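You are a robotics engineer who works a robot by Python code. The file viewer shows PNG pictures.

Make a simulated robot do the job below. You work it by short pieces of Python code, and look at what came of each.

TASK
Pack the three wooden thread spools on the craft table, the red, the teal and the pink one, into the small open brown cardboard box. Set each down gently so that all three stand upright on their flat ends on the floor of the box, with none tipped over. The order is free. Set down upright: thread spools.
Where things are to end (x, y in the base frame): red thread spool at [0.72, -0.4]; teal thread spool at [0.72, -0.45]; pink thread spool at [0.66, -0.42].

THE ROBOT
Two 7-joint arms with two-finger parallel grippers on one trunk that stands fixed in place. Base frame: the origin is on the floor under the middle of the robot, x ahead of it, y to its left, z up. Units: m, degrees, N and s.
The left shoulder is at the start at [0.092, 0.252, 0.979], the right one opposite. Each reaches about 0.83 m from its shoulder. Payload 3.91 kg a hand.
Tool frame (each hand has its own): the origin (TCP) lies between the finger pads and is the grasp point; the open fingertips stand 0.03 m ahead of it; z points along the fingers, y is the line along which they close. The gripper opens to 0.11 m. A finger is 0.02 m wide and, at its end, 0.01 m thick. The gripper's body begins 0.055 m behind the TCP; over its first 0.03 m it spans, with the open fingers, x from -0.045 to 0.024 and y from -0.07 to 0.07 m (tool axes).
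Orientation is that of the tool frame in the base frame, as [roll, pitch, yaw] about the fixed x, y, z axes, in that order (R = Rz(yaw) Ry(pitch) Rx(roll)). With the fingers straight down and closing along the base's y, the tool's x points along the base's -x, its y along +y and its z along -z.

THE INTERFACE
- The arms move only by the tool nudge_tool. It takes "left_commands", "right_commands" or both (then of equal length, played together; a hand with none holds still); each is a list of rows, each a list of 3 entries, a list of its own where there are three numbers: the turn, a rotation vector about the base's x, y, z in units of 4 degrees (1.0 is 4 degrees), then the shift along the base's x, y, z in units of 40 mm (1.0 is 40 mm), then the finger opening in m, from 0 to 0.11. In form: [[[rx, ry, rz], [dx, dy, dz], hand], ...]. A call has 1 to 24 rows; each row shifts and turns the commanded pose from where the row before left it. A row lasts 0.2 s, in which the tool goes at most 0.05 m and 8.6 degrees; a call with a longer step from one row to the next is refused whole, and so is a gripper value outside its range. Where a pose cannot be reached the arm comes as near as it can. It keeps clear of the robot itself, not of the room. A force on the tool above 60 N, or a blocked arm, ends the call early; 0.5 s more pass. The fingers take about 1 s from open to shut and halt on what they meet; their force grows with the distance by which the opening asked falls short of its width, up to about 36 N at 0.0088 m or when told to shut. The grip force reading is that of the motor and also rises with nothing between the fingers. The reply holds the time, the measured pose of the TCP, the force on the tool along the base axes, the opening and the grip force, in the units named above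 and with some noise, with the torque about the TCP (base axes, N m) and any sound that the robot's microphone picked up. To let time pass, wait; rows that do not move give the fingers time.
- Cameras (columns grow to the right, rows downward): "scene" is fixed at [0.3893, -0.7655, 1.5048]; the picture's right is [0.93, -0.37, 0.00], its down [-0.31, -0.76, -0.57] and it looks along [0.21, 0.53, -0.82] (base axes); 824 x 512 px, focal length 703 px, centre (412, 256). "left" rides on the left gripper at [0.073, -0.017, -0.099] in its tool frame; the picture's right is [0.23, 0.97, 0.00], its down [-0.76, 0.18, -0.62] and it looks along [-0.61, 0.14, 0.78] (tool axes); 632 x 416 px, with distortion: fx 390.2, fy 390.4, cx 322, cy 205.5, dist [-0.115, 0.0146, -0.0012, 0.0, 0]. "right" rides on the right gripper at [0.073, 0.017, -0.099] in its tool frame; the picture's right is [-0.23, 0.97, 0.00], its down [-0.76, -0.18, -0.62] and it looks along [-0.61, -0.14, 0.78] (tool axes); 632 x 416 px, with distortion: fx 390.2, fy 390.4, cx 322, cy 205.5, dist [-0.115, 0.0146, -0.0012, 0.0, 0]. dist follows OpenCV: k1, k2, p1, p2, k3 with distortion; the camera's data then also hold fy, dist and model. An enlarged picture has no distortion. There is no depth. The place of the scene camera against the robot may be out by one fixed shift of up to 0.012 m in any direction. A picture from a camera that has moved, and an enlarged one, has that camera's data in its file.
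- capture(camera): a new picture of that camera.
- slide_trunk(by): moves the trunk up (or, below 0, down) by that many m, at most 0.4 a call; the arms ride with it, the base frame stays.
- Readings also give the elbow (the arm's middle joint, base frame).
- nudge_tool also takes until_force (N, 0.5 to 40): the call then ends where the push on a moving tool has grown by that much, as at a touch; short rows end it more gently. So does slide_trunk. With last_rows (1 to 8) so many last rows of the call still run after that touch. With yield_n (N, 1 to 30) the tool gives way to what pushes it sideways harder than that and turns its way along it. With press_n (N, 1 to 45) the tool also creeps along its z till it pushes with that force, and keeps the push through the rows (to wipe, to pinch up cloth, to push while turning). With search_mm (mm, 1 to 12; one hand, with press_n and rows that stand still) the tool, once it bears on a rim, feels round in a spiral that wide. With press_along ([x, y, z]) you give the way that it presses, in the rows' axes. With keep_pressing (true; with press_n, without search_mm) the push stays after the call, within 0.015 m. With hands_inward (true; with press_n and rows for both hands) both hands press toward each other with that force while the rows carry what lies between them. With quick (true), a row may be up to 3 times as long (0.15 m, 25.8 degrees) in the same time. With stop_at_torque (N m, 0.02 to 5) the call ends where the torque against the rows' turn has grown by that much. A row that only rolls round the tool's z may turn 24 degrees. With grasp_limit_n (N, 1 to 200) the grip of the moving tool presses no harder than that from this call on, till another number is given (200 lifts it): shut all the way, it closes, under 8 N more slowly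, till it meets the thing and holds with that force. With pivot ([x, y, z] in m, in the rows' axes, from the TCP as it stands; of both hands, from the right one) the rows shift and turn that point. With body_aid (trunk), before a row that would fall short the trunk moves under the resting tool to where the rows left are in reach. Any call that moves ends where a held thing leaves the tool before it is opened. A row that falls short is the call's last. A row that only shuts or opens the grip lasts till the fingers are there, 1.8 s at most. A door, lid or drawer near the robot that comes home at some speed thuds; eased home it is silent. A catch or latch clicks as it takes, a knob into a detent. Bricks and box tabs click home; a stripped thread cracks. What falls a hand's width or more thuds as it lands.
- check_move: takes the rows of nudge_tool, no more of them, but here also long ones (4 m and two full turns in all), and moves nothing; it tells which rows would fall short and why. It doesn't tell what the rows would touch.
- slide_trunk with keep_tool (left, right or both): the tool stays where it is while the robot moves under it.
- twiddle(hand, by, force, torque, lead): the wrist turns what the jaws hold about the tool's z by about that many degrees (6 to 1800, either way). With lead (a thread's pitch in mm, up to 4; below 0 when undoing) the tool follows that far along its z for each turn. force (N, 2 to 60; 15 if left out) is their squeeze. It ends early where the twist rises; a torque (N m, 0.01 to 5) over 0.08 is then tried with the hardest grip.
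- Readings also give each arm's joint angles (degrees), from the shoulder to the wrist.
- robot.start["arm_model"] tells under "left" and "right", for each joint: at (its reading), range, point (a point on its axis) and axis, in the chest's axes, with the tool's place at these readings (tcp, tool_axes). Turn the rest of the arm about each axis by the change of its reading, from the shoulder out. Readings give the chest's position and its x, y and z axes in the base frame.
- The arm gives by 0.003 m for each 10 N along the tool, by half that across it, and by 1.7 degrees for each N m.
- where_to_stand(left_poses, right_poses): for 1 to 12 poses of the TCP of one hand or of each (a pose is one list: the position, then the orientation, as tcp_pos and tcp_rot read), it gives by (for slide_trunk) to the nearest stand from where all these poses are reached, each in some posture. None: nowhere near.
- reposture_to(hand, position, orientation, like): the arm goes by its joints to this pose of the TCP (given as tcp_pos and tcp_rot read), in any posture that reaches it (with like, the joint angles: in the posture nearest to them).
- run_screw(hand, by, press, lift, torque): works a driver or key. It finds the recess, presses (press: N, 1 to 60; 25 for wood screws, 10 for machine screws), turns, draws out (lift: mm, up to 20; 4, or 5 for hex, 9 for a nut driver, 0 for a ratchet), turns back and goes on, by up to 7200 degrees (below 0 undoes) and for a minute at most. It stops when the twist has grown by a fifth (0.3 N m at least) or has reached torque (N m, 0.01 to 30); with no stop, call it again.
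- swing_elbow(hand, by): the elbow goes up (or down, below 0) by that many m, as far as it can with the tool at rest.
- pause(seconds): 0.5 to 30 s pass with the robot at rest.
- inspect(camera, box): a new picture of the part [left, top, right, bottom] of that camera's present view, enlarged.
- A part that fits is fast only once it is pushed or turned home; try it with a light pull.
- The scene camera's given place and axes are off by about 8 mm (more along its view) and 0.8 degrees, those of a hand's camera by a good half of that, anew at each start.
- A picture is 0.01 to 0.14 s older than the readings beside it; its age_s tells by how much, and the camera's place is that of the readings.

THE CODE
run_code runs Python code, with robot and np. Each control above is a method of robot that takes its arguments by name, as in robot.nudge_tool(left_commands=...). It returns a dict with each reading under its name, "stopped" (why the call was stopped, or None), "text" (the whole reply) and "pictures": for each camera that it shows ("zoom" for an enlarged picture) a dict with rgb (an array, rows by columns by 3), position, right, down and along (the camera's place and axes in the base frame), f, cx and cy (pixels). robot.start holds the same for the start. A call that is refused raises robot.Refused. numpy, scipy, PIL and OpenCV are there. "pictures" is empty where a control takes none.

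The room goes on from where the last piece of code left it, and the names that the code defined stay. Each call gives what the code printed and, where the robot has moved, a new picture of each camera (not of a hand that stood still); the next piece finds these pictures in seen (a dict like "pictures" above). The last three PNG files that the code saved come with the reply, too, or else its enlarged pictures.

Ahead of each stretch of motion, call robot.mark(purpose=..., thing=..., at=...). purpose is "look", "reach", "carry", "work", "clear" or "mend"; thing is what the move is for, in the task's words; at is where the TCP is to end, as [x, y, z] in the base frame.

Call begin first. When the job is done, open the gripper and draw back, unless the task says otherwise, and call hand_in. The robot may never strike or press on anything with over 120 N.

Request:
begin()

```text
The code runs in /workdir/runs/start0.
time_s: 0.0
left_tcp_pos: [0.4231, -0.0844, 1.0946]
left_tcp_rot: [180.0, 0.0, 180.0]
left_wrist_force: [-0.1, -0.1, -0.1]
left_moment: [0.01, 0.04, -0.01]
left_finger_gap: 0.1097
left_finger_force: 0.0
left_joint angles: [155.0, -6.7, -68.4, 68.6, -68.2, 115.2, -94.3]
left_elbow: [0.3763, 0.1865, 1.1424]
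right_tcp_pos: [0.3259, -0.4476, 1.083]
right_tcp_rot: [-180.0, 0.0, -180.0]
right_wrist_force: [-0.4, 0.3, 0.3]
right_moment: [0.0, -0.02, 0.01]
right_finger_gap: 0.11
right_finger_force: 0.1
right_joint angles: [59.8, 128.7, 3.1, 108.4, 134.4, -102.9, 16.6]
right_elbow: [0.0393, -0.5111, 1.184]
trunk travel left (down, up): [-0.238, 0.277]
chest position: [0.0771, -0.0002, 0.9911]
chest axes: [[0.8001, 0.0, -0.5999], [0.0, 1.0, 0.0], [0.5999, 0.0, 0.8001]]
at 0 s; pictures: scene, right, left
```

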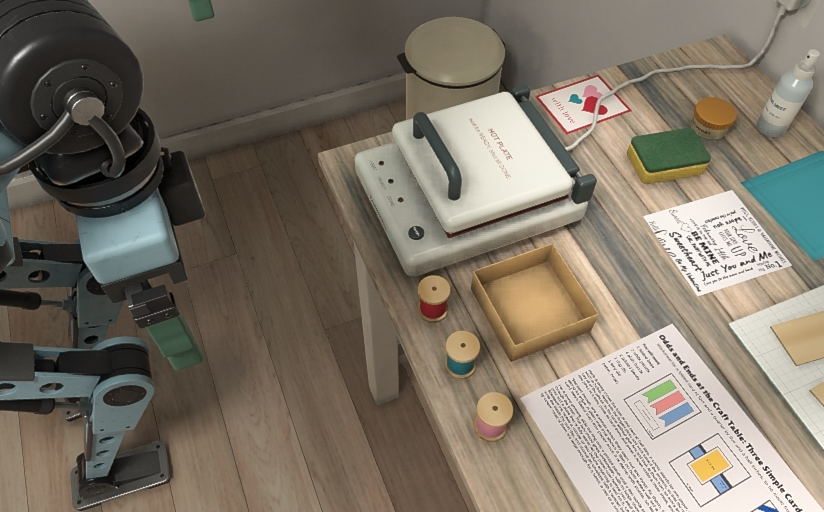

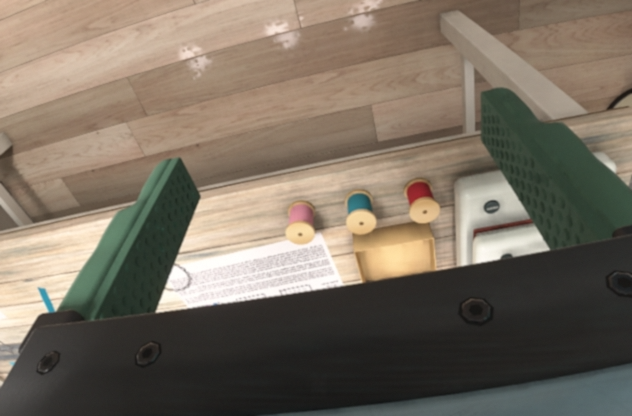

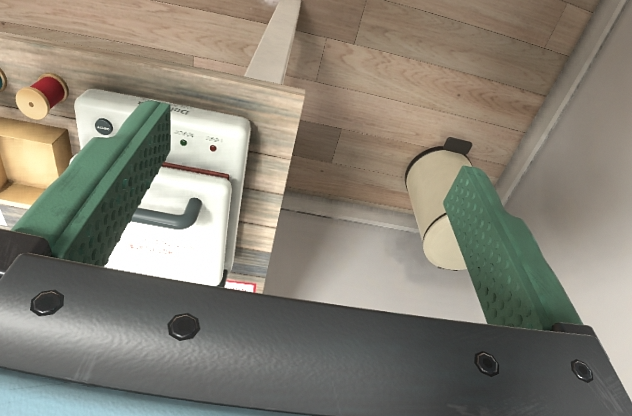

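```python
from PIL import Image
print(robot.start.keys())
for k,v in robot.start['pictures'].items():
    print(k,{a:b for a,b in v.items() if a!='rgb'})
print(robot.start['arm_model'])
z1=robot.inspect(camera='scene',box=[400,230,620,450])
print(z1['text'])
z2=robot.inspect(camera='right',box=[270,160,470,300])
z3=robot.inspect(camera='left',box=[0,50,140,230])
for z in (z1,z2,z3):
    p=z['pictures']['zoom']; print(p['rgb'].shape,{a:b for a,b in p.items() if a!='rgb'})
```

```text
dict_keys(['stopped', 'text', 'time_s', 'left_tcp_pos', 'left_tcp_rot', 'left_wrist_force', 'left_moment', 'left_finger_gap', 'left_finger_force', 'left_joint angles', 'left_elbow', 'right_tcp_pos', 'right_tcp_rot', 'right_wrist_force', 'right_moment', 'right_finger_gap', 'right_finger_force', 'right_joint angles', 'right_elbow', 'trunk travel left (down, up)', 'chest position', 'chest axes', 'pictures', 'arm_model'])
scene {'position': array([ 0.3893, -0.7655,  1.5048]), 'right': array([ 0.9271, -0.3748,  0.    ]), 'down': array([-0.3078, -0.7613, -0.5708]), 'along': array([ 0.2139,  0.5291, -0.8211]), 'f': 703.4, 'cx': 412.0, 'cy': 256.0, 'age_s': 0.124}
right {'position': array([ 0.2532, -0.4301,  1.1822]), 'right': array([2.275e-01, 9.738e-01, 9.000e-04]), 'down': array([ 0.7609, -0.1784,  0.6238]), 'along': array([ 0.6077, -0.1413, -0.7815]), 'f': 390.2, 'cx': 322.0, 'cy': 205.5, 'fy': 390.4, 'dist': array([-0.115 ,  0.0146, -0.0012,  0.    ,  0.    ]), 'model': 'radial', 'age_s': 0.037}
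left {'position': array([ 0.3508, -0.102 ,  1.1935]), 'right': array([-2.254e-01,  9.742e-01,  3.000e-04]), 'down': array([0.7618, 0.1761, 0.6235]), 'along': array([ 0.6073,  0.1408, -0.7819]), 'f': 390.2, 'cx': 322.0, 'cy': 205.5, 'fy': 390.4, 'dist': array([-0.115 ,  0.0146, -0.0012,  0.    ,  0.    ]), 'model': 'radial', 'age_s': 0.033}
{'left': {'at': [155.01, -6.73, -68.39, 68.63, -68.16, 115.16, -94.3], 'range': [[-66.0, 170.0], [-23.0, 147.0], [-147.0, 147.0], [2.0, 144.0], [-164.0, 164.0], [-115.0, 115.0], [-172.0, 172.0]], 'point': [[0.02, 0.182, 0.0], [0.02, 0.252, 0.0], [0.0619, 0.2403, 0.0899], [0.1482, 0.1853, 0.3013], [0.1444, 0.1034, 0.3632], [0.1024, -0.0851, 0.4428], [0.1354, -0.0852, 0.3988]], 'axis': [[0.0, -1.0, 0.0], [-0.9064, 0.0, 0.4224], [-0.4195, 0.1172, -0.9001], [0.8244, -0.3658, -0.4319], [0.2008, 0.9025, -0.381], [0.7978, 0.075, 0.5982], [-0.5999, 0.0001, 0.8001]], 'slides': [False, False, False, False, False, False, False], 'tcp': [0.2164, -0.0852, 0.2908], 'tool_axes': [[-0.8001, 0.0, -0.5999], [0.0001, 1.0, -0.0001], [0.5999, -0.0001, -0.8001]]}, 'right': {'at': [59.79, 128.72, 3.12, 108.41, 134.41, -102.94, 16.61], 'range': [[-66.0, 170.0], [-23.0, 147.0], [-147.0, 147.0], [2.0, 144.0], [-164.0, 164.0], [-115.0, 115.0], [-172.0, 172.0]], 'point': [[0.02, -0.182, 0.0], [0.02, -0.252, 0.0], [-0.034, -0.3299, 0.0314], [-0.1459, -0.5106, 0.1313], [-0.0967, -0.5051, 0.2213], [0.0313, -0.4469, 0.3758], [0.0643, -0.4469, 0.3318]], 'axis': [[0.0, -1.0, 0.0], [-0.5032, 0.0, -0.8642], [-0.5406, -0.7802, 0.3147], [-0.7007, 0.6246, 0.3449], [0.6126, 0.2787, 0.7397], [0.2289, -0.9582, 0.1715], [0.6002, 0.0003, -0.7999]], 'slides': [False, False, False, False, False, False, False], 'tcp': [0.1453, -0.4469, 0.2239], 'tool_axes': [[-0.7999, -0.0002, -0.6002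], [-0.0003, 1.0, 0.0001], [0.6002, 0.0003, -0.7999]]}}
2.33 times; it has an f, cx and cy of its own
(512, 824, 3) {'position': array([ 0.3893, -0.7655,  1.5048]), 'right': array([ 0.9271, -0.3748,  0.    ]), 'down': array([-0.3078, -0.7613, -0.5708]), 'along': array([ 0.2139,  0.5291, -0.8211]), 'f': 1636.9, 'cx': 183.9, 'cy': 60.5, 'age_s': 0.124}
(415, 632, 3) {'position': array([ 0.2532, -0.4301,  1.1822]), 'right': array([2.275e-01, 9.738e-01, 9.000e-04]), 'down': array([ 0.7609, -0.1784,  0.6238]), 'along': array([ 0.6077, -0.1413, -0.7815]), 'f': 1131.6, 'cx': 172.0, 'cy': 133.9, 'age_s': 0.037}
(415, 632, 3) {'position': array([ 0.3508, -0.102 ,  1.1935]), 'right': array([-2.254e-01,  9.742e-01,  3.000e-04]), 'down': array([0.7618, 0.1761, 0.6235]), 'along': array([ 0.6073,  0.1408, -0.7819]), 'f': 810.1, 'cx': 770.3, 'cy': 358.4, 'age_s': 0.033}
at 0 s; pictures: 002_zoom.png, 003_zoom.png, 004_zoom.png
```

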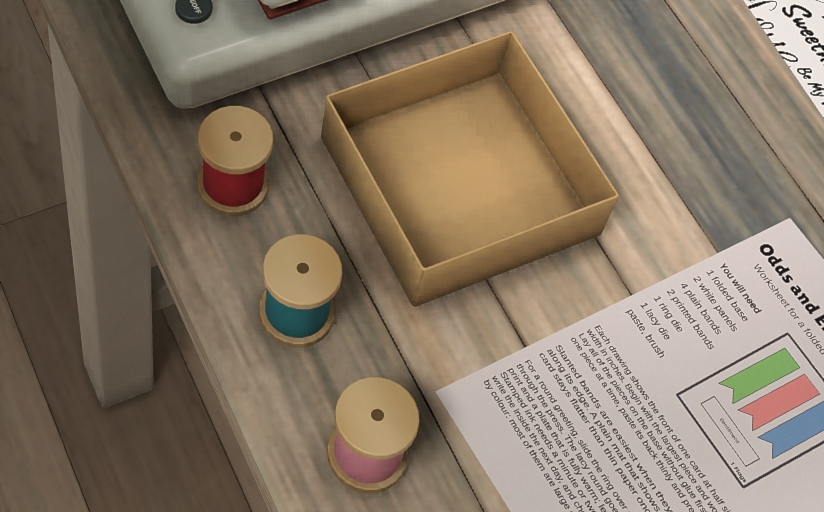

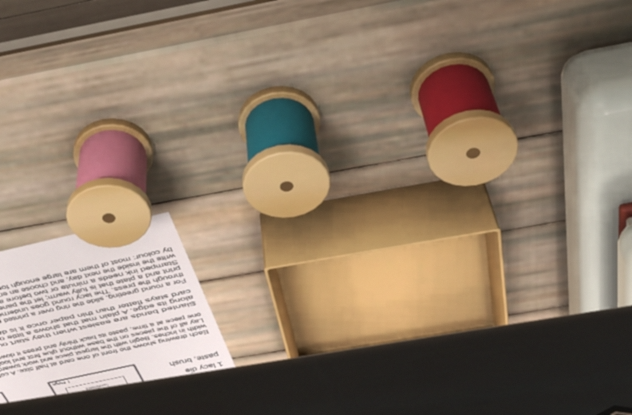

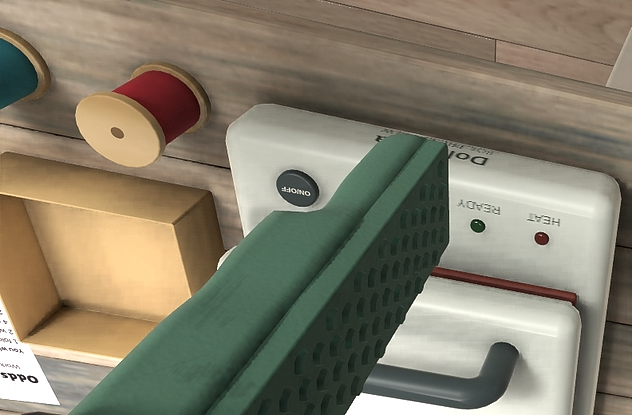

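```python
Z1=z1['pictures']['zoom'];Z2=z2['pictures']['zoom'];Z3=z3['pictures']['zoom']
import cv2
def ray(p,u,v):
    if 'dist' in p:
        K=np.array([[p['f'],0,p['cx']],[0,p['fy'],p['cy']],[0,0,1]])
        x,y=cv2.undistortPoints(np.array([[[u,v]]],float),K,np.array(p['dist']))[0,0]
    else:
        x=(u-p['cx'])/p['f'];y=(v-p['cy'])/p['f']
    d=np.array(p['along'])+x*np.array(p['right'])+y*np.array(p['down'])
    return np.array(p['position']),d/np.linalg.norm(d)
def tri(*rs):
    A=np.zeros((3,3));b=np.zeros(3)
    for o,d in rs:
        M=np.eye(3)-np.outer(d,d);A+=M;b+=M@o
    X=np.linalg.solve(A,b)
    return X,[round(float(np.linalg.norm(np.cross(X-o,d))),4) for o,d in rs]
def onz(p,u,v,z):
    o,d=ray(p,u,v);return o+d*(z-o[2])/d[2]
def proj(p,X):
    X=np.atleast_2d(X)-p['position']
    x=X@p['right'];y=X@p['down'];z=X@p['along'];x=x/z;y=y/z
    if 'dist' in p:
        k1,k2,p1,p2,k3=p['dist'];r2=x*x+y*y;s=1+k1*r2+k2*r2**2
        x,y=x*s+2*p1*x*y+p2*(r2+2*x*x),y*s+p1*(r2+2*y*y)+2*p2*x*y
    return np.c_[p['cx']+p['f']*x,p['cy']+p.get('fy',p['f'])*y]
np.set_printoptions(precision=4,suppress=True)
print('red',tri(ray(Z1,235.5,136),ray(Z2,473,153),ray(Z3,117.5,133)))
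print('red12',tri(ray(Z1,235.5,136),ray(Z2,473,153)))
print('red23',tri(ray(Z2,473,153),ray(Z3,117.5,133)))
print('teal',tri(ray(Z1,302.5,268),ray(Z2,287,186)))
print('pink',tri(ray(Z1,377.5,415),ray(Z2,109,218)))
print('box rim near +y',tri(ray(Z1,328,97),ray(Z2,500,229),ray(Z3,175,224)))
print('box rim near -y',tri(ray(Z1,423,269),ray(Z2,265,269)))
print('box bot near +y',tri(ray(Z1,322,136),ray(Z2,485,183),ray(Z3,211,192)))
print('box bot near -y',tri(ray(Z1,415,304),ray(Z2,260,214),ray(Z3,6,153)))
```

```text
red (array([ 0.5761, -0.3749,  0.8176]), [0.0012, 0.0011, 0.0016])
red12 (array([ 0.5743, -0.3758,  0.8192]), [0.0004, 0.0004])
red23 (array([ 0.5781, -0.3756,  0.8156]), [0.0007, 0.0007])
teal (array([ 0.575 , -0.4544,  0.8187]), [0.0002, 0.0002])
pink (array([ 0.5758, -0.5333,  0.8185]), [0.0002, 0.0002])
box rim near +y (array([ 0.6313, -0.3651,  0.8083]), [0.0008, 0.0004, 0.0007])
box rim near -y (array([ 0.6295, -0.4732,  0.8116]), [0.0004, 0.0004])
box bot near +y (array([ 0.631 , -0.3652,  0.7737]), [0.0021, 0.0024, 0.0011])
box bot near -y (array([ 0.6318, -0.4724,  0.7712]), [0.0008, 0.0013, 0.0009])
at 0 s; pictures: none, as the robot has not moved
```

```python
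for n,(u,v) in dict(a=(328,97),b=(423,269),c=(618,195),d=(511,32)).items():
    print(n,onz(Z1,u,v,0.810))
print('floor corner d',onz(Z1,502,71,0.773),'outer c',onz(Z1,601,236,0.771))
for n,pp in dict(red=[(198,140),(273,140),(235,106),(235,170)],teal=[(263,270),(342,270)],pink=[(336,416),(419,416)]).items():
    P=[onz(Z1,u,v,0.8185) for u,v in pp];print(n,P,np.linalg.norm(P[0]-P[1]))
za=robot.inspect(camera='scene',box=[400,260,530,390])
zb=robot.inspect(camera='scene',box=[440,370,540,450])
zc=robot.inspect(camera='scene',box=[340,80,620,300])
```

```text
a [ 0.6298 -0.3663  0.81  ]
b [ 0.6304 -0.4721  0.81  ]
c [ 0.7371 -0.4716  0.81  ]
d [ 0.7358 -0.3651  0.81  ]
floor corner d [ 0.7372 -0.365   0.773 ] outer c [ 0.7362 -0.4728  0.771 ]
red [array([ 0.5566, -0.3702,  0.8185]), array([ 0.591 , -0.3841,  0.8185]), array([ 0.5814, -0.3586,  0.8185]), array([ 0.5668, -0.3929,  0.8185])] 0.03704537985041726
teal [array([ 0.5576, -0.4481,  0.8185]), array([ 0.592 , -0.462 ,  0.8185])] 0.03704283151588413
pink [array([ 0.5586, -0.5266,  0.8185]), array([ 0.5928, -0.5404,  0.8185])] 0.03682185518354396
at 0 s; pictures: 005_zoom.png, 006_zoom.png, 007_zoom.png
```

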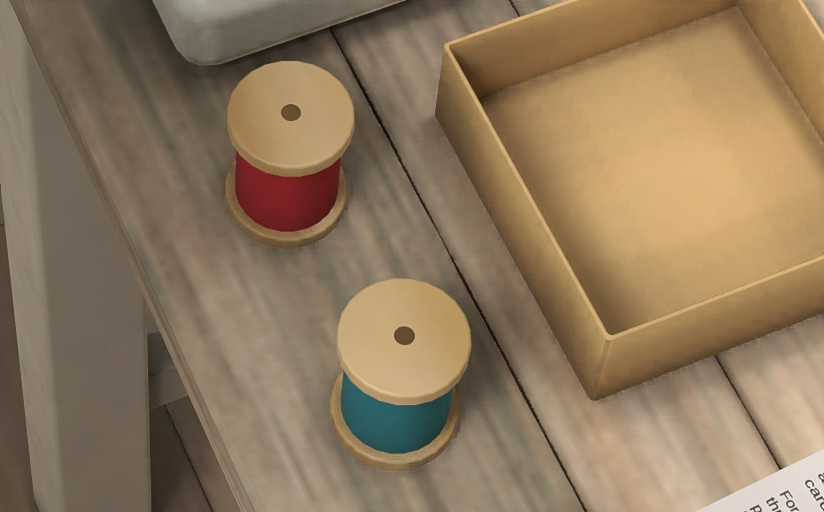

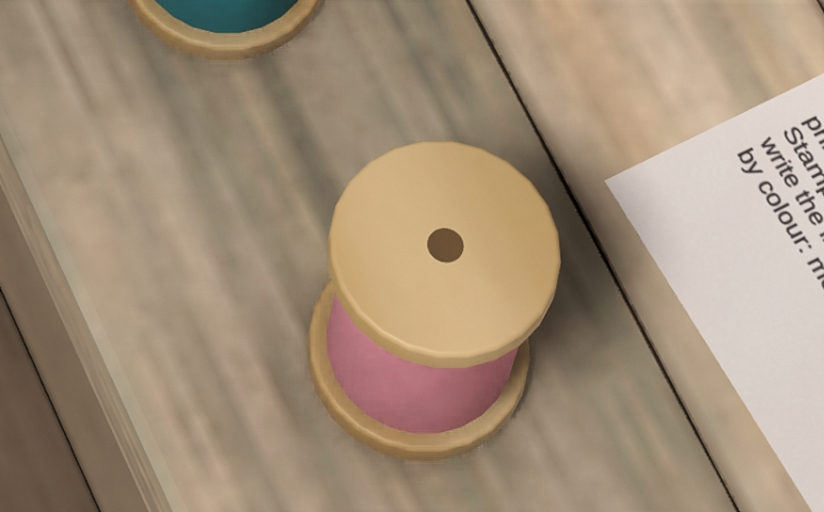

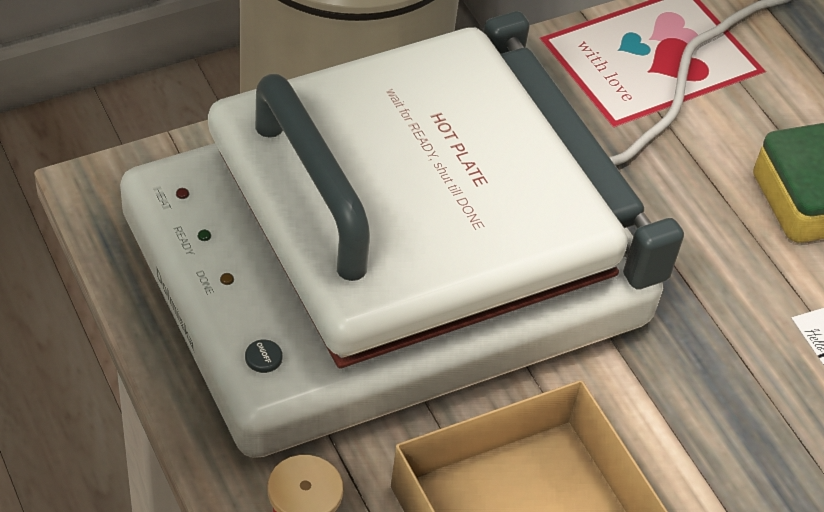

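```python
ZC=zc['pictures']['zoom']
print('button',tri(ray(ZC,263,354),ray(Z3,296,187)))
print('handle +y foot',tri(ray(ZC,269,130),ray(Z3,505,355)))
print('handle +y top',tri(ray(ZC,271,85),ray(Z3,483,395)))
R0=robot.start['pictures']['right']
print('lid corner',tri(ray(ZC,338,335),ray(R0,474,238)))
print('base corner',onz(ZC,250,458,0.772),onz(ZC,245,420,0.805),onz(ZC,650,325,0.772))
print('handle -y foot',onz(ZC,352,272,0.84),'top',onz(ZC,350,210,0.885))
print('hinge',onz(ZC,660,235,0.85))
for yaw in (180,135,225,90,270):
    poses=[[0.575,-0.375,0.83,180,0,yaw],[0.715,-0.40,0.83,180,0,yaw],[0.715,-0.45,0.83,180,0,yaw],[0.715,-0.45,0.90,180,0,yaw],[0.575,-0.533,0.83,180,0,yaw]]
    r=robot.where_to_stand(right_poses=poses);print(yaw,r['text'])
```

```text
button (array([ 0.5862, -0.2928,  0.8199]), [0.0008, 0.0008])
handle +y foot (array([ 0.6369, -0.1787,  0.8592]), [0.0022, 0.0022])
handle +y top (array([ 0.6364, -0.1805,  0.8935]), [0.0012, 0.0012])
lid corner (array([ 0.6162, -0.3173,  0.8411]), [0.0056, 0.0056])
base corner [ 0.5666 -0.3218  0.772 ] [ 0.565 -0.319  0.805] [ 0.8098 -0.3233  0.772 ]
handle -y foot [ 0.6434 -0.2749  0.84  ] top [ 0.6417 -0.2707  0.885 ]
hinge [ 0.8  -0.32  0.85]
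180 by: None
135 by: None
225 by: None
90 by: None
270 by: None
at 0 s; pictures: scene
```

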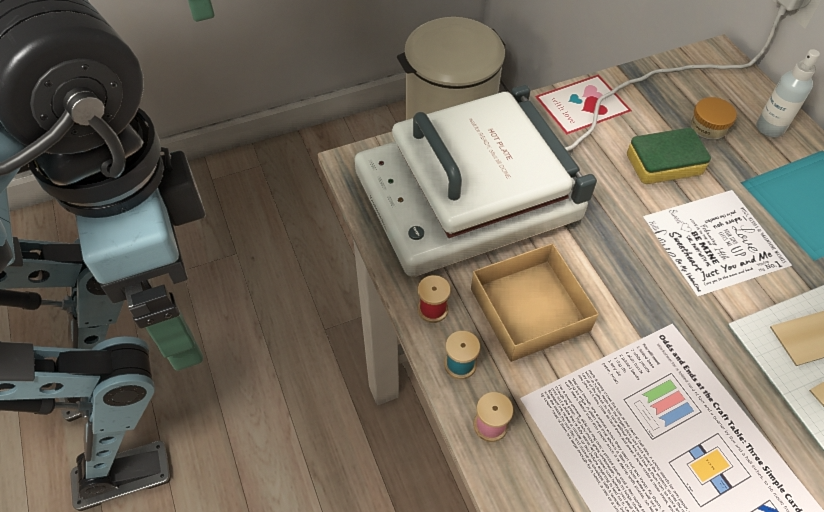

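```python
from scipy.spatial.transform import Rotation as Rot
Rdown=Rot.from_euler('xyz',[180,0,180],degrees=True)
def ori(tilt,yaw):
    # fingers lean toward +x by tilt, then turn about z by yaw
    return Rot.from_euler('z',yaw,degrees=True)*Rot.from_euler('y',-tilt,degrees=True)*Rdown
print(ori(20,0).as_matrix())
def pose(p,R): return list(p)+list(R.as_euler('xyz',degrees=True))
state=dict(p=np.array(robot.start['right_tcp_pos']),R=Rot.from_euler('xyz',robot.start['right_tcp_rot'],degrees=True))
def longrows(wps,g=0.06):
    p,R=state['p'],state['R'];rows=[]
    for q,S in wps:
        q=np.array(q)
        rows.append([list((S*R.inv()).as_rotvec(degrees=True)/4),list((q-p)/0.04),g]);p,R=q,S
    return rows
for tilt in (0,10,15,20,25,30):
    for yaw in (0,):
        S=ori(tilt,yaw)
        pts=[[0.575,-0.375,0.9],[0.575,-0.375,0.83],[0.575,-0.375,0.89],[0.71,-0.40,0.89],[0.71,-0.40,0.83],[0.71,-0.45,0.89],[0.71,-0.45,0.83],[0.575,-0.533,0.83]]
        r=robot.check_move(right_commands=longrows([(q,S) for q in pts]))
        print(tilt,yaw,r['text'],robot.where_to_stand(right_poses=[pose(q,S) for q in pts])['text'])
```

```text
[[-0.9397  0.      0.342 ]
 [ 0.      1.      0.    ]
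 [-0.342   0.     -0.9397]]
0 0 right hand would fall short: row 4, 5, 6, 7 (row 4: joint 2 at its end (1 is at the shoulder); short by 0.023 m and 0.0 degrees; another posture of the arm reaches the last pose; with body_aid the robot looks for a place from which the rows are in reach) by: None
10 0 every row is in reach by: None
15 0 every row is in reach by: -0.1
20 0 every row is in reach by: -0.1
25 0 every row is in reach by: -0.1
30 0 every row is in reach by: -0.1
at 0 s; pictures: scene
```

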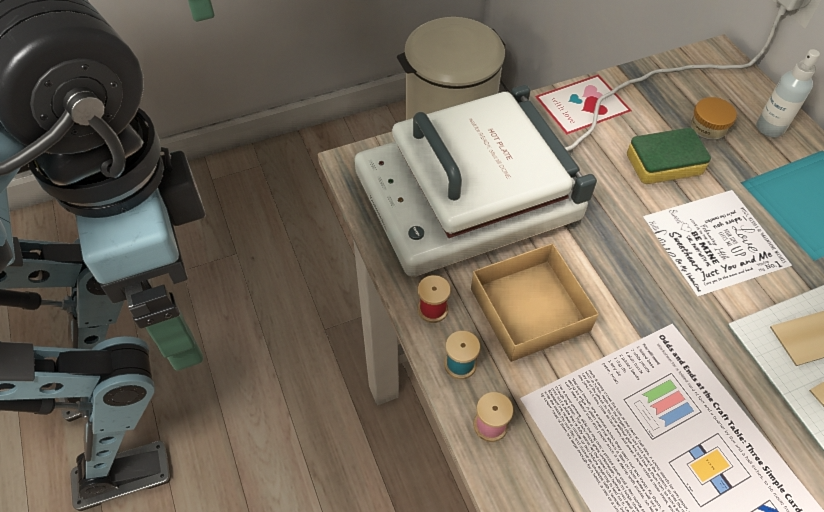

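```python
f1=robot.inspect(camera='scene',box=[110,275,240,380])
f2=robot.inspect(camera='right',box=[440,70,632,260])
f3=robot.inspect(camera='right',box=[40,140,230,330])
for f in (f1,f2,f3):
    p=f['pictures']['zoom'];print(p['f'],p['cx'],p['cy'])
```

```text
3429.7 1567.7 -92.6
777.7 -107.6 296.1
789.8 719.0 141.2
at 0 s; pictures: 027_zoom.png, 028_zoom.png, 029_zoom.png
```

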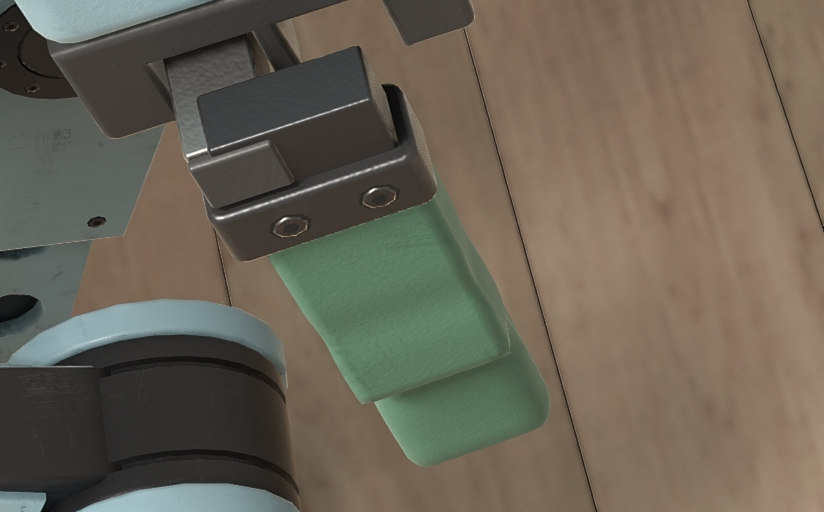

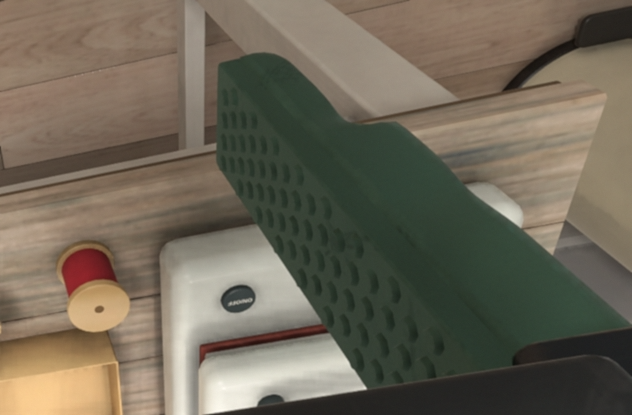

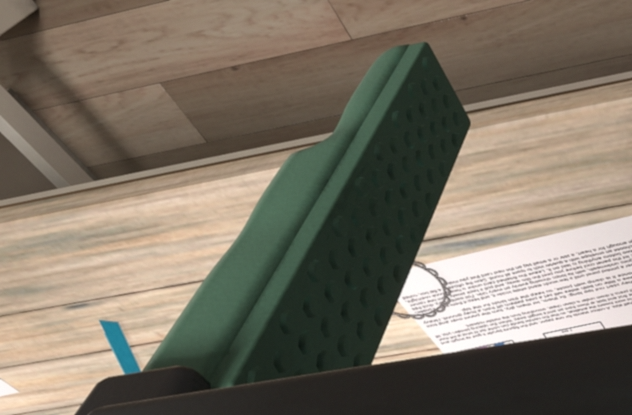

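```python
F2=f2['pictures']['zoom'];F3=f3['pictures']['zoom']
p0=np.array(robot.start['right_tcp_pos']);Rm=Rdown.as_matrix()
def toolray(p,u,v):
    o,d=ray(p,u,v);return Rm.T@(o-p0),Rm.T@d
def onax(r,ax,val):
    o,d=r;return o+d*(val-o[ax])/d[ax]
print('pad corners +y',onax(toolray(F2,219,63),1,0.055),onax(toolray(F2,217,162),1,0.055))
print('pad corners -y',onax(toolray(F3,428,42),1,-0.055),onax(toolray(F3,470,122),1,-0.055))
for uv in [(219,63),(250,54),(275,54),(315,83),(345,120),(395,123),(430,150),(470,190),(520,230),(620,320)]:
    print(uv,onax(toolray(F2,*uv),0,0.0095))
for uv in [(428,42),(395,46),(365,80),(332,135),(292,153),(260,200),(235,245),(145,368)]:
    print(uv,onax(toolray(F3,*uv),0,0.0095))
# spool bottom
ZB=zb['pictures']['zoom'];ZA=za['pictures']['zoom']
from PIL import ImageDraw
def circ(c,r,z):
    t=np.linspace(0,2*np.pi,60);return np.c_[c[0]+r*np.cos(t),c[1]+r*np.sin(t),np.full(60,z)]
c=onz(ZB,445,245,0.8185)
im=Image.fromarray(ZB['rgb']);d=ImageDraw.Draw(im)
for r,z in [(0.0185,0.8185),(0.0185,0.8145),(0.0185,0.771),(0.0155,0.775)]:
    d.line([tuple(x) for x in proj(ZB,circ(c,r,z))],fill=(0,255,0))
im.save('o.png')
```

```text
pad corners +y [0.0172 0.055  0.0139] [0.0003 0.055  0.0134]
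pad corners -y [ 0.0077 -0.055   0.0314] [-0.0118 -0.055   0.0309]
(219, 63) [0.0095 0.0602 0.0296]
(250, 54) [0.0095 0.0656 0.0304]
(275, 54) [0.0095 0.069  0.0285]
(315, 83) [0.0095 0.0703 0.0159]
(345, 120) [0.0095 0.0693 0.0034]
(395, 123) [0.0095 0.0745 0.0001]
(430, 150) [ 0.0095  0.0749 -0.008 ]
(470, 190) [ 0.0095  0.0744 -0.0179]
(520, 230) [ 0.0095  0.0749 -0.0267]
(620, 320) [ 0.0095  0.0747 -0.0422]
(428, 42) [ 0.0095 -0.053   0.0277]
(395, 46) [ 0.0095 -0.0601  0.029 ]
(365, 80) [ 0.0095 -0.0623  0.0182]
(332, 135) [ 0.0095 -0.062   0.0022]
(292, 153) [ 0.0095 -0.0679 -0.0008]
(260, 200) [ 0.0095 -0.0681 -0.0118]
(235, 245) [ 0.0095 -0.0672 -0.0213]
(145, 368) [ 0.0095 -0.0686 -0.0415]
at 0 s; pictures: o.png
```

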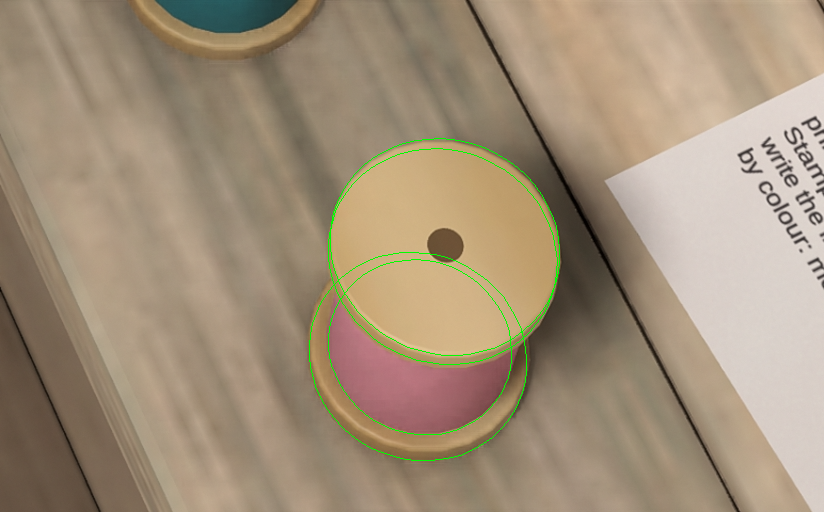

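```python
from scipy.optimize import minimize
import itertools
T=dict(red=np.array([0.72,-0.40]),teal=np.array([0.72,-0.45]),pink=np.array([0.66,-0.42]))
def clear(c,yaw,others,C,h=0.0515,op=0.042):
    a=np.radians(yaw);ex=np.array([np.cos(a),np.sin(a)]);ey=np.array([-np.sin(a),np.cos(a)])
    out=list(h-0.0185-(c-C))+list(h-0.0185+(c-C))
    for s in (1,-1):
        for sx in (1,-1):
            q=c+s*ey*(op/2+0.0105)+sx*ex*0.010-C
            out+=list(h-q)+list(h+q)
        for o in others:
            d=o-c;l=np.array([d@ex,d@ey-s*(op/2+0.00525)])
            e=np.abs(l)-np.array([0.010,0.00525])
            out.append(np.linalg.norm(np.maximum(e,0))+min(e.max(),0)-0.0185)
    for o in others: out.append(np.linalg.norm(o-c)-0.037)
    return np.array(out)
def plan(C,order,m,yl=60):
    best=None;rng=np.random.default_rng(0)
    for k in range(12):
        x0=np.r_[np.concatenate([T[n]-C for n in order])*100*0.8,rng.uniform(-yl,yl,3)/30]
        def P(x): return [C+x[2*i:2*i+2]/100 for i in range(3)]
        f=lambda x: sum((np.sum((p-T[n])**2)*1e4)**2 for p,n in zip(P(x),order))+0.01*np.sum(x[6:]**2)
        g=lambda x: (np.concatenate([clear(P(x)[i],x[6+i]*30,P(x)[:i],C) for i in range(3)])-m)*100
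        r=minimize(f,x0,constraints=[dict(type='ineq',fun=g)],bounds=[(-4,4)]*6+[(-yl/30,yl/30)]*3,method='SLSQP')
        if r.success and (best is None or r.fun<best.fun): best=r
    if best is None: return None
    x=best.x
    return [(n,np.round(P(x)[i]-C,4),round(x[6+i]*30),round(np.linalg.norm(P(x)[i]-T[n]),4)) for i,n in enumerate(order)]
C=np.array([0.686,-0.422])
for order in (('red','teal','pink'),('teal','red','pink')):
    for m in (0.003,):
        for yl in (45,90):
            print(m,yl,plan(C,order,m,yl))
```

```text
0.003 45 [('red', array([0.03 , 0.017]), 0, np.float64(0.0064)), ('teal', array([ 0.0129, -0.0192]), 45, np.float64(0.0229)), ('pink', array([-0.0259,  0.002 ]), 0, np.float64(0.0001))]
0.003 90 [('red', array([0.03 , 0.017]), 0, np.float64(0.0064)), ('teal', array([ 0.017, -0.028]), -90, np.float64(0.017)), ('pink', array([-0.0262,  0.0019]), 0, np.float64(0.0003))]
0.003 45 [('teal', array([ 0.03 , -0.017]), 0, np.float64(0.0117)), ('red', array([0.0129, 0.0192]), -45, np.float64(0.0213)), ('pink', array([-0.0258,  0.0019]), 0, np.float64(0.0003))]
0.003 90 [('teal', array([ 0.03 , -0.017]), 0, np.float64(0.0117)), ('red', array([0.0176, 0.021 ]), -51, np.float64(0.0164)), ('pink', array([-0.0256,  0.002 ]), 0, np.float64(0.0004))]
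at 0 s; pictures: none, as the robot has not moved
```

```python
from scipy.spatial.transform import Slerp
from scipy.interpolate import BSpline
state['g']=0.11
log=[]
def tcp_for(tip,S): return np.array(tip)-0.03*S.as_matrix()[:,2]
def path_rows(ctrl,S=None,g=None,n=10,rot_span=(0,1),g_span=(0,1)):
    """smooth B-spline through the control polygon from the present commanded pose, eased at both ends"""
    S=state['R'] if S is None else S; g=state['g'] if g is None else g
    P=np.array([state['p']]+[np.array(c) for c in ctrl]);k=min(2,len(P)-1)
    kn=np.r_[[0]*k,np.linspace(0,1,len(P)-k+1),[1]*k]
    D=BSpline(kn,P,k)(np.linspace(0,1,600));L=np.r_[0,np.cumsum(np.linalg.norm(np.diff(D,axis=0),axis=1))]
    t=np.linspace(0,1,n+1);s=0.5-0.5*np.cos(np.pi*t)
    Q=np.c_[[np.interp(s*L[-1],L,D[:,i]) for i in range(3)]].T
    sp=lambda ab: np.clip((s-ab[0])/(ab[1]-ab[0]),0,1)
    Rs=Slerp([0,1],Rot.concatenate([state['R'],S]))(sp(rot_span));G=state['g']+(g-state['g'])*sp(g_span)
    rows=[[[float(x) for x in (Rs[i+1]*Rs[i].inv()).as_rotvec(degrees=True)/4],[float(x) for x in (Q[i+1]-Q[i])/0.04],float(G[i+1])] for i in range(n)]
    return rows,Q,S,g
def show(r):
    print('stopped:',r['stopped'],'| t',r['time_s'],'| pos',r['right_tcp_pos'],'rot',r['right_tcp_rot'],'| F',r['right_wrist_force'],'M',r['right_moment'],'| gap',r['right_finger_gap'],'grip',r['right_finger_force'],'| q',r['right_joint angles'],'elbow',r['right_elbow'],'chest',r['chest position'])
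def go(ctrl,S=None,g=None,n=10,rot_span=(0,1),g_span=(0,1),**kw):
    rows,Q,S,g=path_rows(ctrl,S,g,n,rot_span,g_span)
    c=robot.check_move(right_commands=rows)['text']
    if 'every row is in reach' not in c: raise Exception(c)
    r=robot.nudge_tool(right_commands=rows,**kw)
    state.update(p=Q[-1],R=S,g=g)
    if r['stopped']: state['p']=np.array(r['right_tcp_pos']);print(r['text'])
    log.append(r);show(r);print('commanded',Q[-1]);return r
S1=ori(15,0)
hov=tcp_for([0.576,-0.3755,0.8185+0.03],S1)
robot.mark(purpose='reach',thing='red thread spool',at=[float(x) for x in hov])
r1=go([hov+[-0.03,0,0.10],hov],S1,0.06,n=14,rot_span=(0,0.85),g_span=(0.1,0.8))
```

```text
stopped: None | t 3.3 | pos [0.5704, -0.3744, 0.8759] rot [-179.8, 15.0, -179.9] | F [0.9, 0.4, -0.3] M [0.03, 0.03, 0.03] | gap 0.0603 grip 0.1 | q [3.0, 134.8, 22.8, 101.2, 116.0, -53.6, 30.3] elbow [0.2505, -0.4808, 1.1647] chest [0.0772, -0.0003, 0.9908]
commanded [ 0.5682 -0.3755  0.8775]
at 3 s; pictures: scene, right
```

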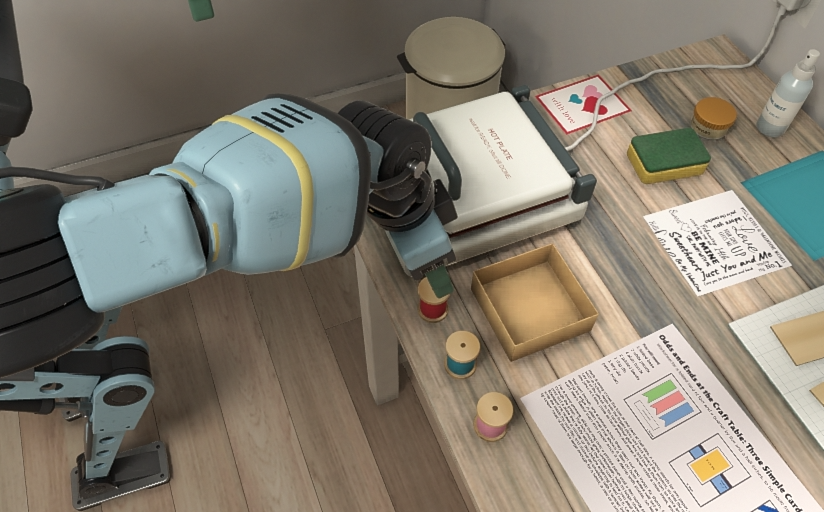

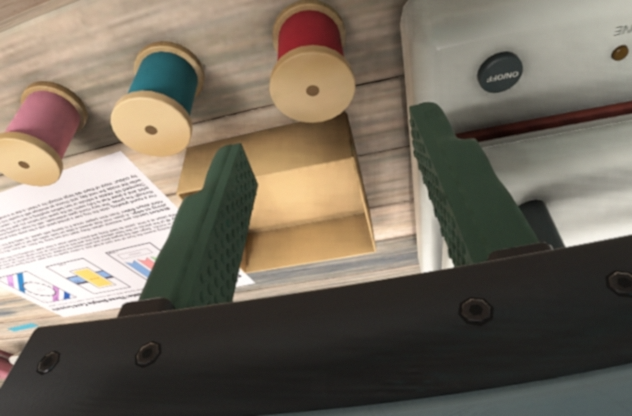

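```python
h1=robot.inspect(camera='right',box=[200,0,470,200]);h2=robot.inspect(camera='right',box=[160,100,440,290]);h3=robot.inspect(camera='right',box=[0,30,230,200])
H1,H2,H3=[h['pictures']['zoom'] for h in (h1,h2,h3)]
print(h1.keys())
for p in (seen['right'],H1,H2,H3): print({a:b for a,b in p.items() if a!='rgb'})
V1=seen['right']
for i,p in enumerate((H1,H2,H3)):
    im=Image.fromarray(p['rgb']);im.resize((im.width*2,im.height*2),Image.BICUBIC).save(f'h{i}.png')
```

```text
dict_keys(['stopped', 'text', '1.97 times; it has an f, cx and cy of its own', 'pictures'])
{'position': array([ 0.4744, -0.3572,  0.9518]), 'right': array([0.2167, 0.9748, 0.0544]), 'down': array([ 0.5748, -0.1724,  0.7999]), 'along': array([ 0.7891, -0.142 , -0.5976]), 'f': 390.2, 'cx': 322.0, 'cy': 205.5, 'fy': 390.4, 'dist': array([-0.115 ,  0.0146, -0.0012,  0.    ,  0.    ]), 'model': 'radial', 'age_s': 0.047}
{'position': array([ 0.4744, -0.3572,  0.9518]), 'right': array([0.2167, 0.9748, 0.0544]), 'down': array([ 0.5748, -0.1724,  0.7999]), 'along': array([ 0.7891, -0.142 , -0.5976]), 'f': 770.4, 'cx': 288.1, 'cy': 425.8, 'age_s': 0.047}
{'position': array([ 0.4744, -0.3572,  0.9518]), 'right': array([0.2167, 0.9748, 0.0544]), 'down': array([ 0.5748, -0.1724,  0.7999]), 'along': array([ 0.7891, -0.142 , -0.5976]), 'f': 829.2, 'cx': 365.3, 'cy': 230.3, 'age_s': 0.047}
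{'position': array([ 0.4744, -0.3572,  0.9518]), 'right': array([0.2167, 0.9748, 0.0544]), 'down': array([ 0.5748, -0.1724,  0.7999]), 'along': array([ 0.7891, -0.142 , -0.5976]), 'f': 849.5, 'cx': 807.8, 'cy': 426.9, 'age_s': 0.047}
at 3 s; pictures: h0.png, h1.png, h2.png
```

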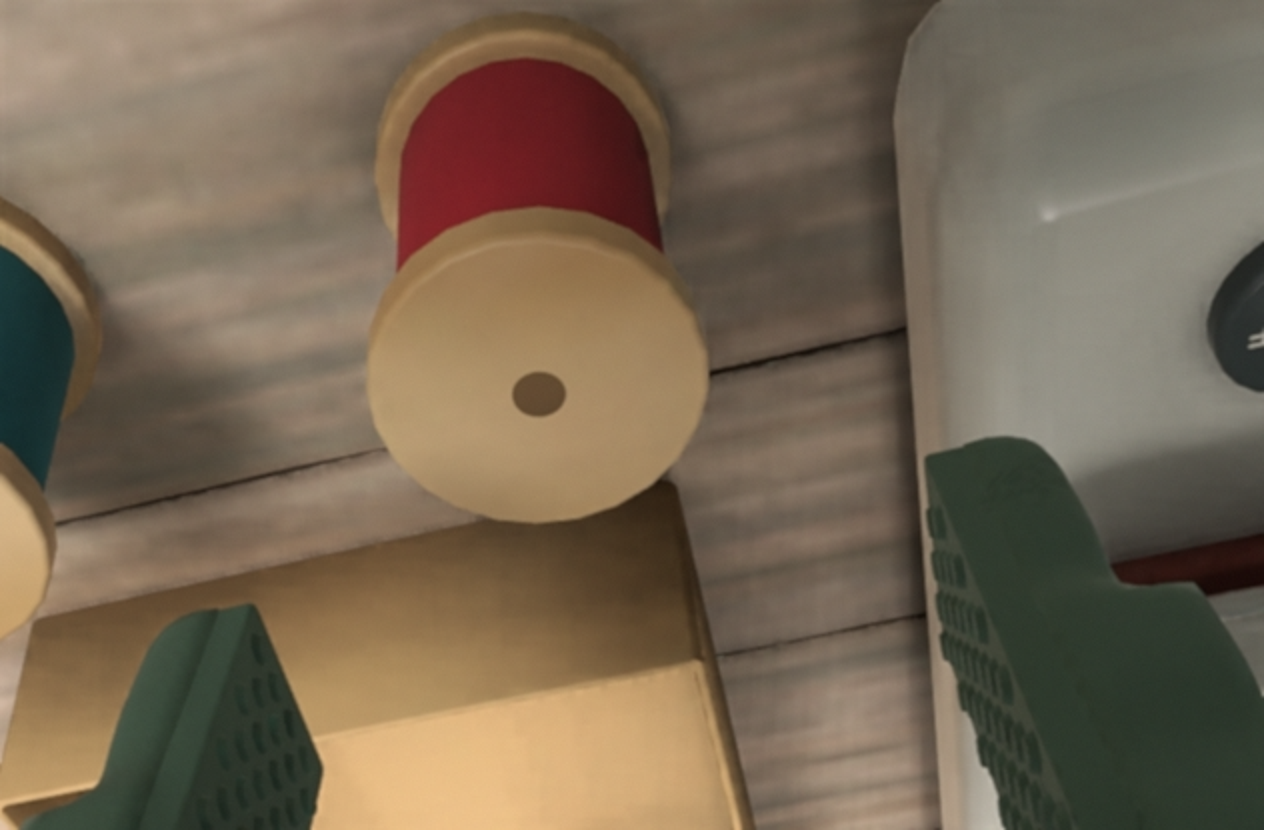

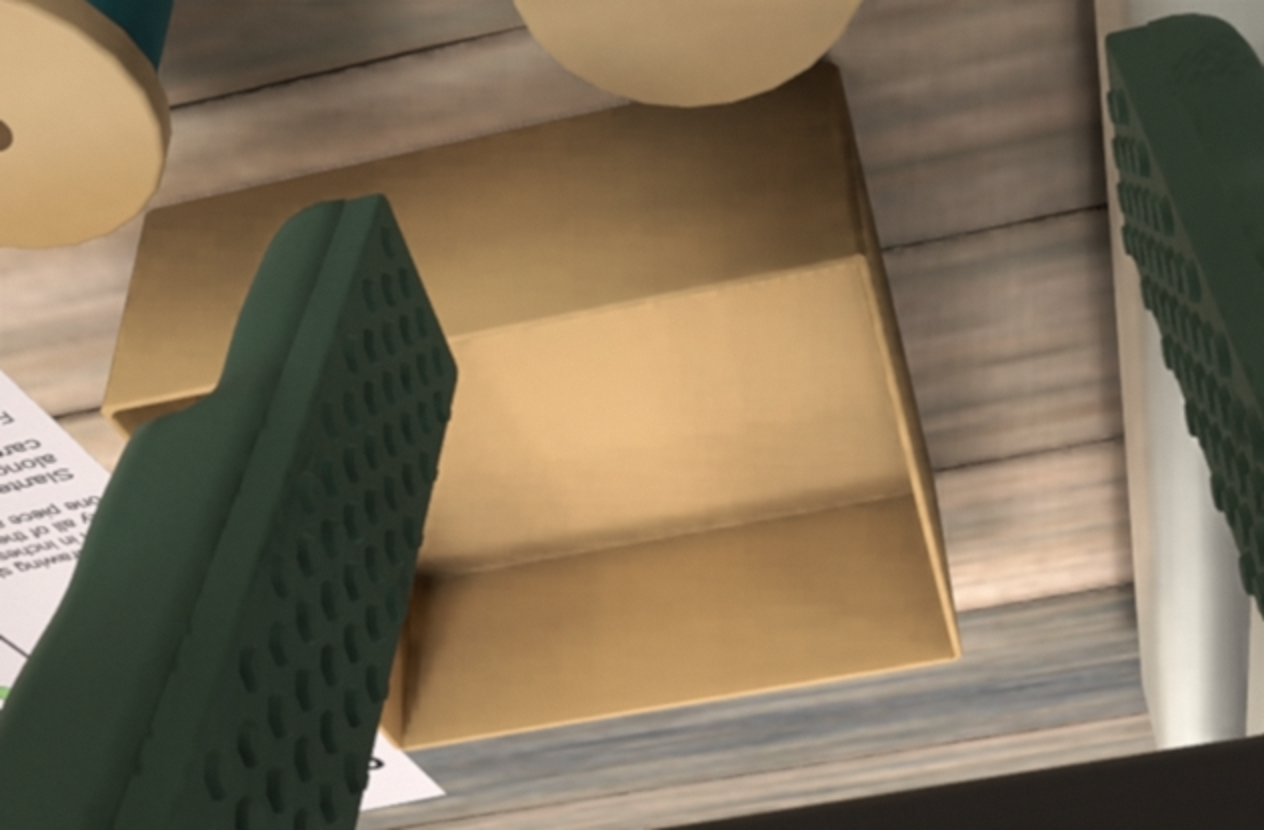

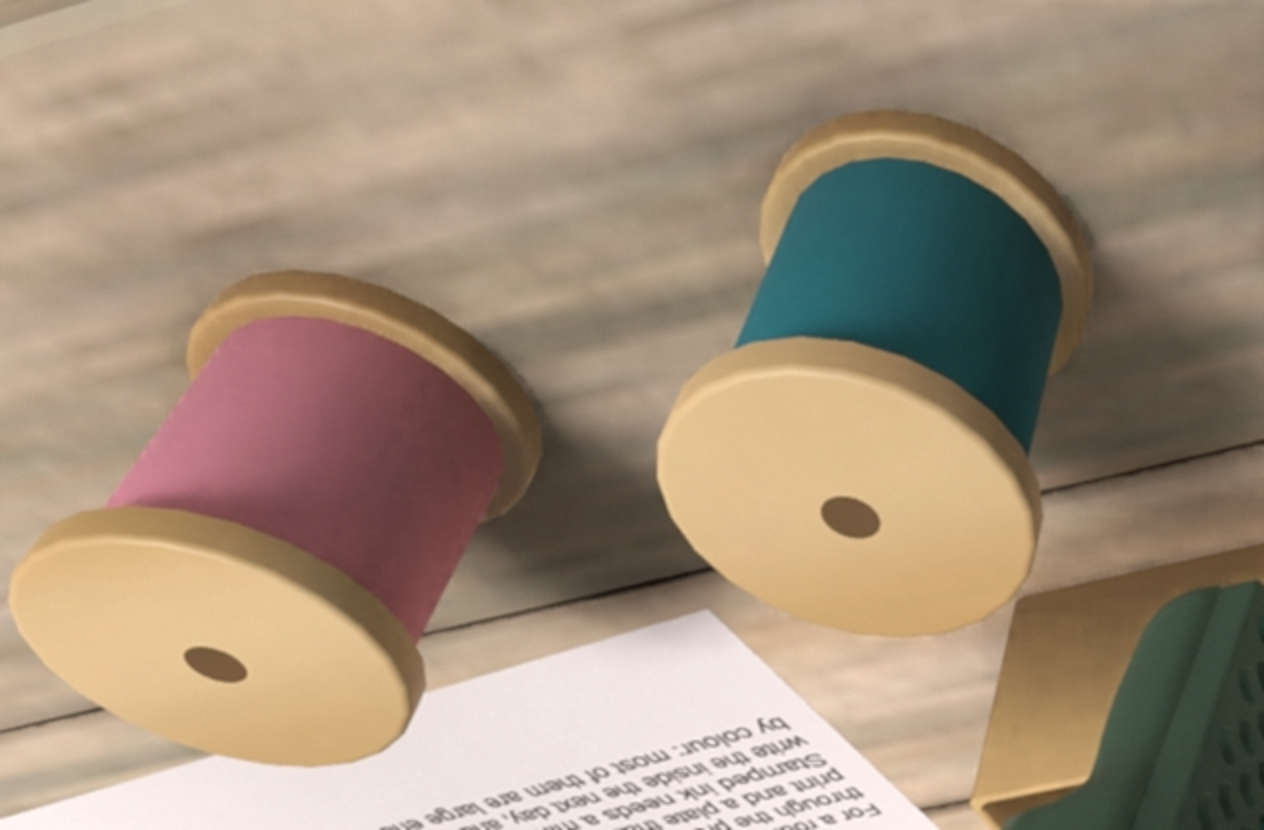

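```python
s1=robot.inspect(camera='scene',box=[385,250,500,330]);SS1=s1['pictures']['zoom']
cc=robot.capture(camera='right');print(cc['text'],{a:b for a,b in cc['pictures']['right'].items() if a!='rgb'})
```

```text
taken {'position': array([ 0.4744, -0.3572,  0.9518]), 'right': array([0.2167, 0.9748, 0.0544]), 'down': array([ 0.5748, -0.1724,  0.7999]), 'along': array([ 0.7891, -0.142 , -0.5976]), 'f': 390.2, 'cx': 322.0, 'cy': 205.5, 'fy': 390.4, 'dist': array([-0.115 ,  0.0146, -0.0012,  0.    ,  0.    ]), 'model': 'radial', 'age_s': 0.047}
at 3 s; pictures: 036_zoom.png
```

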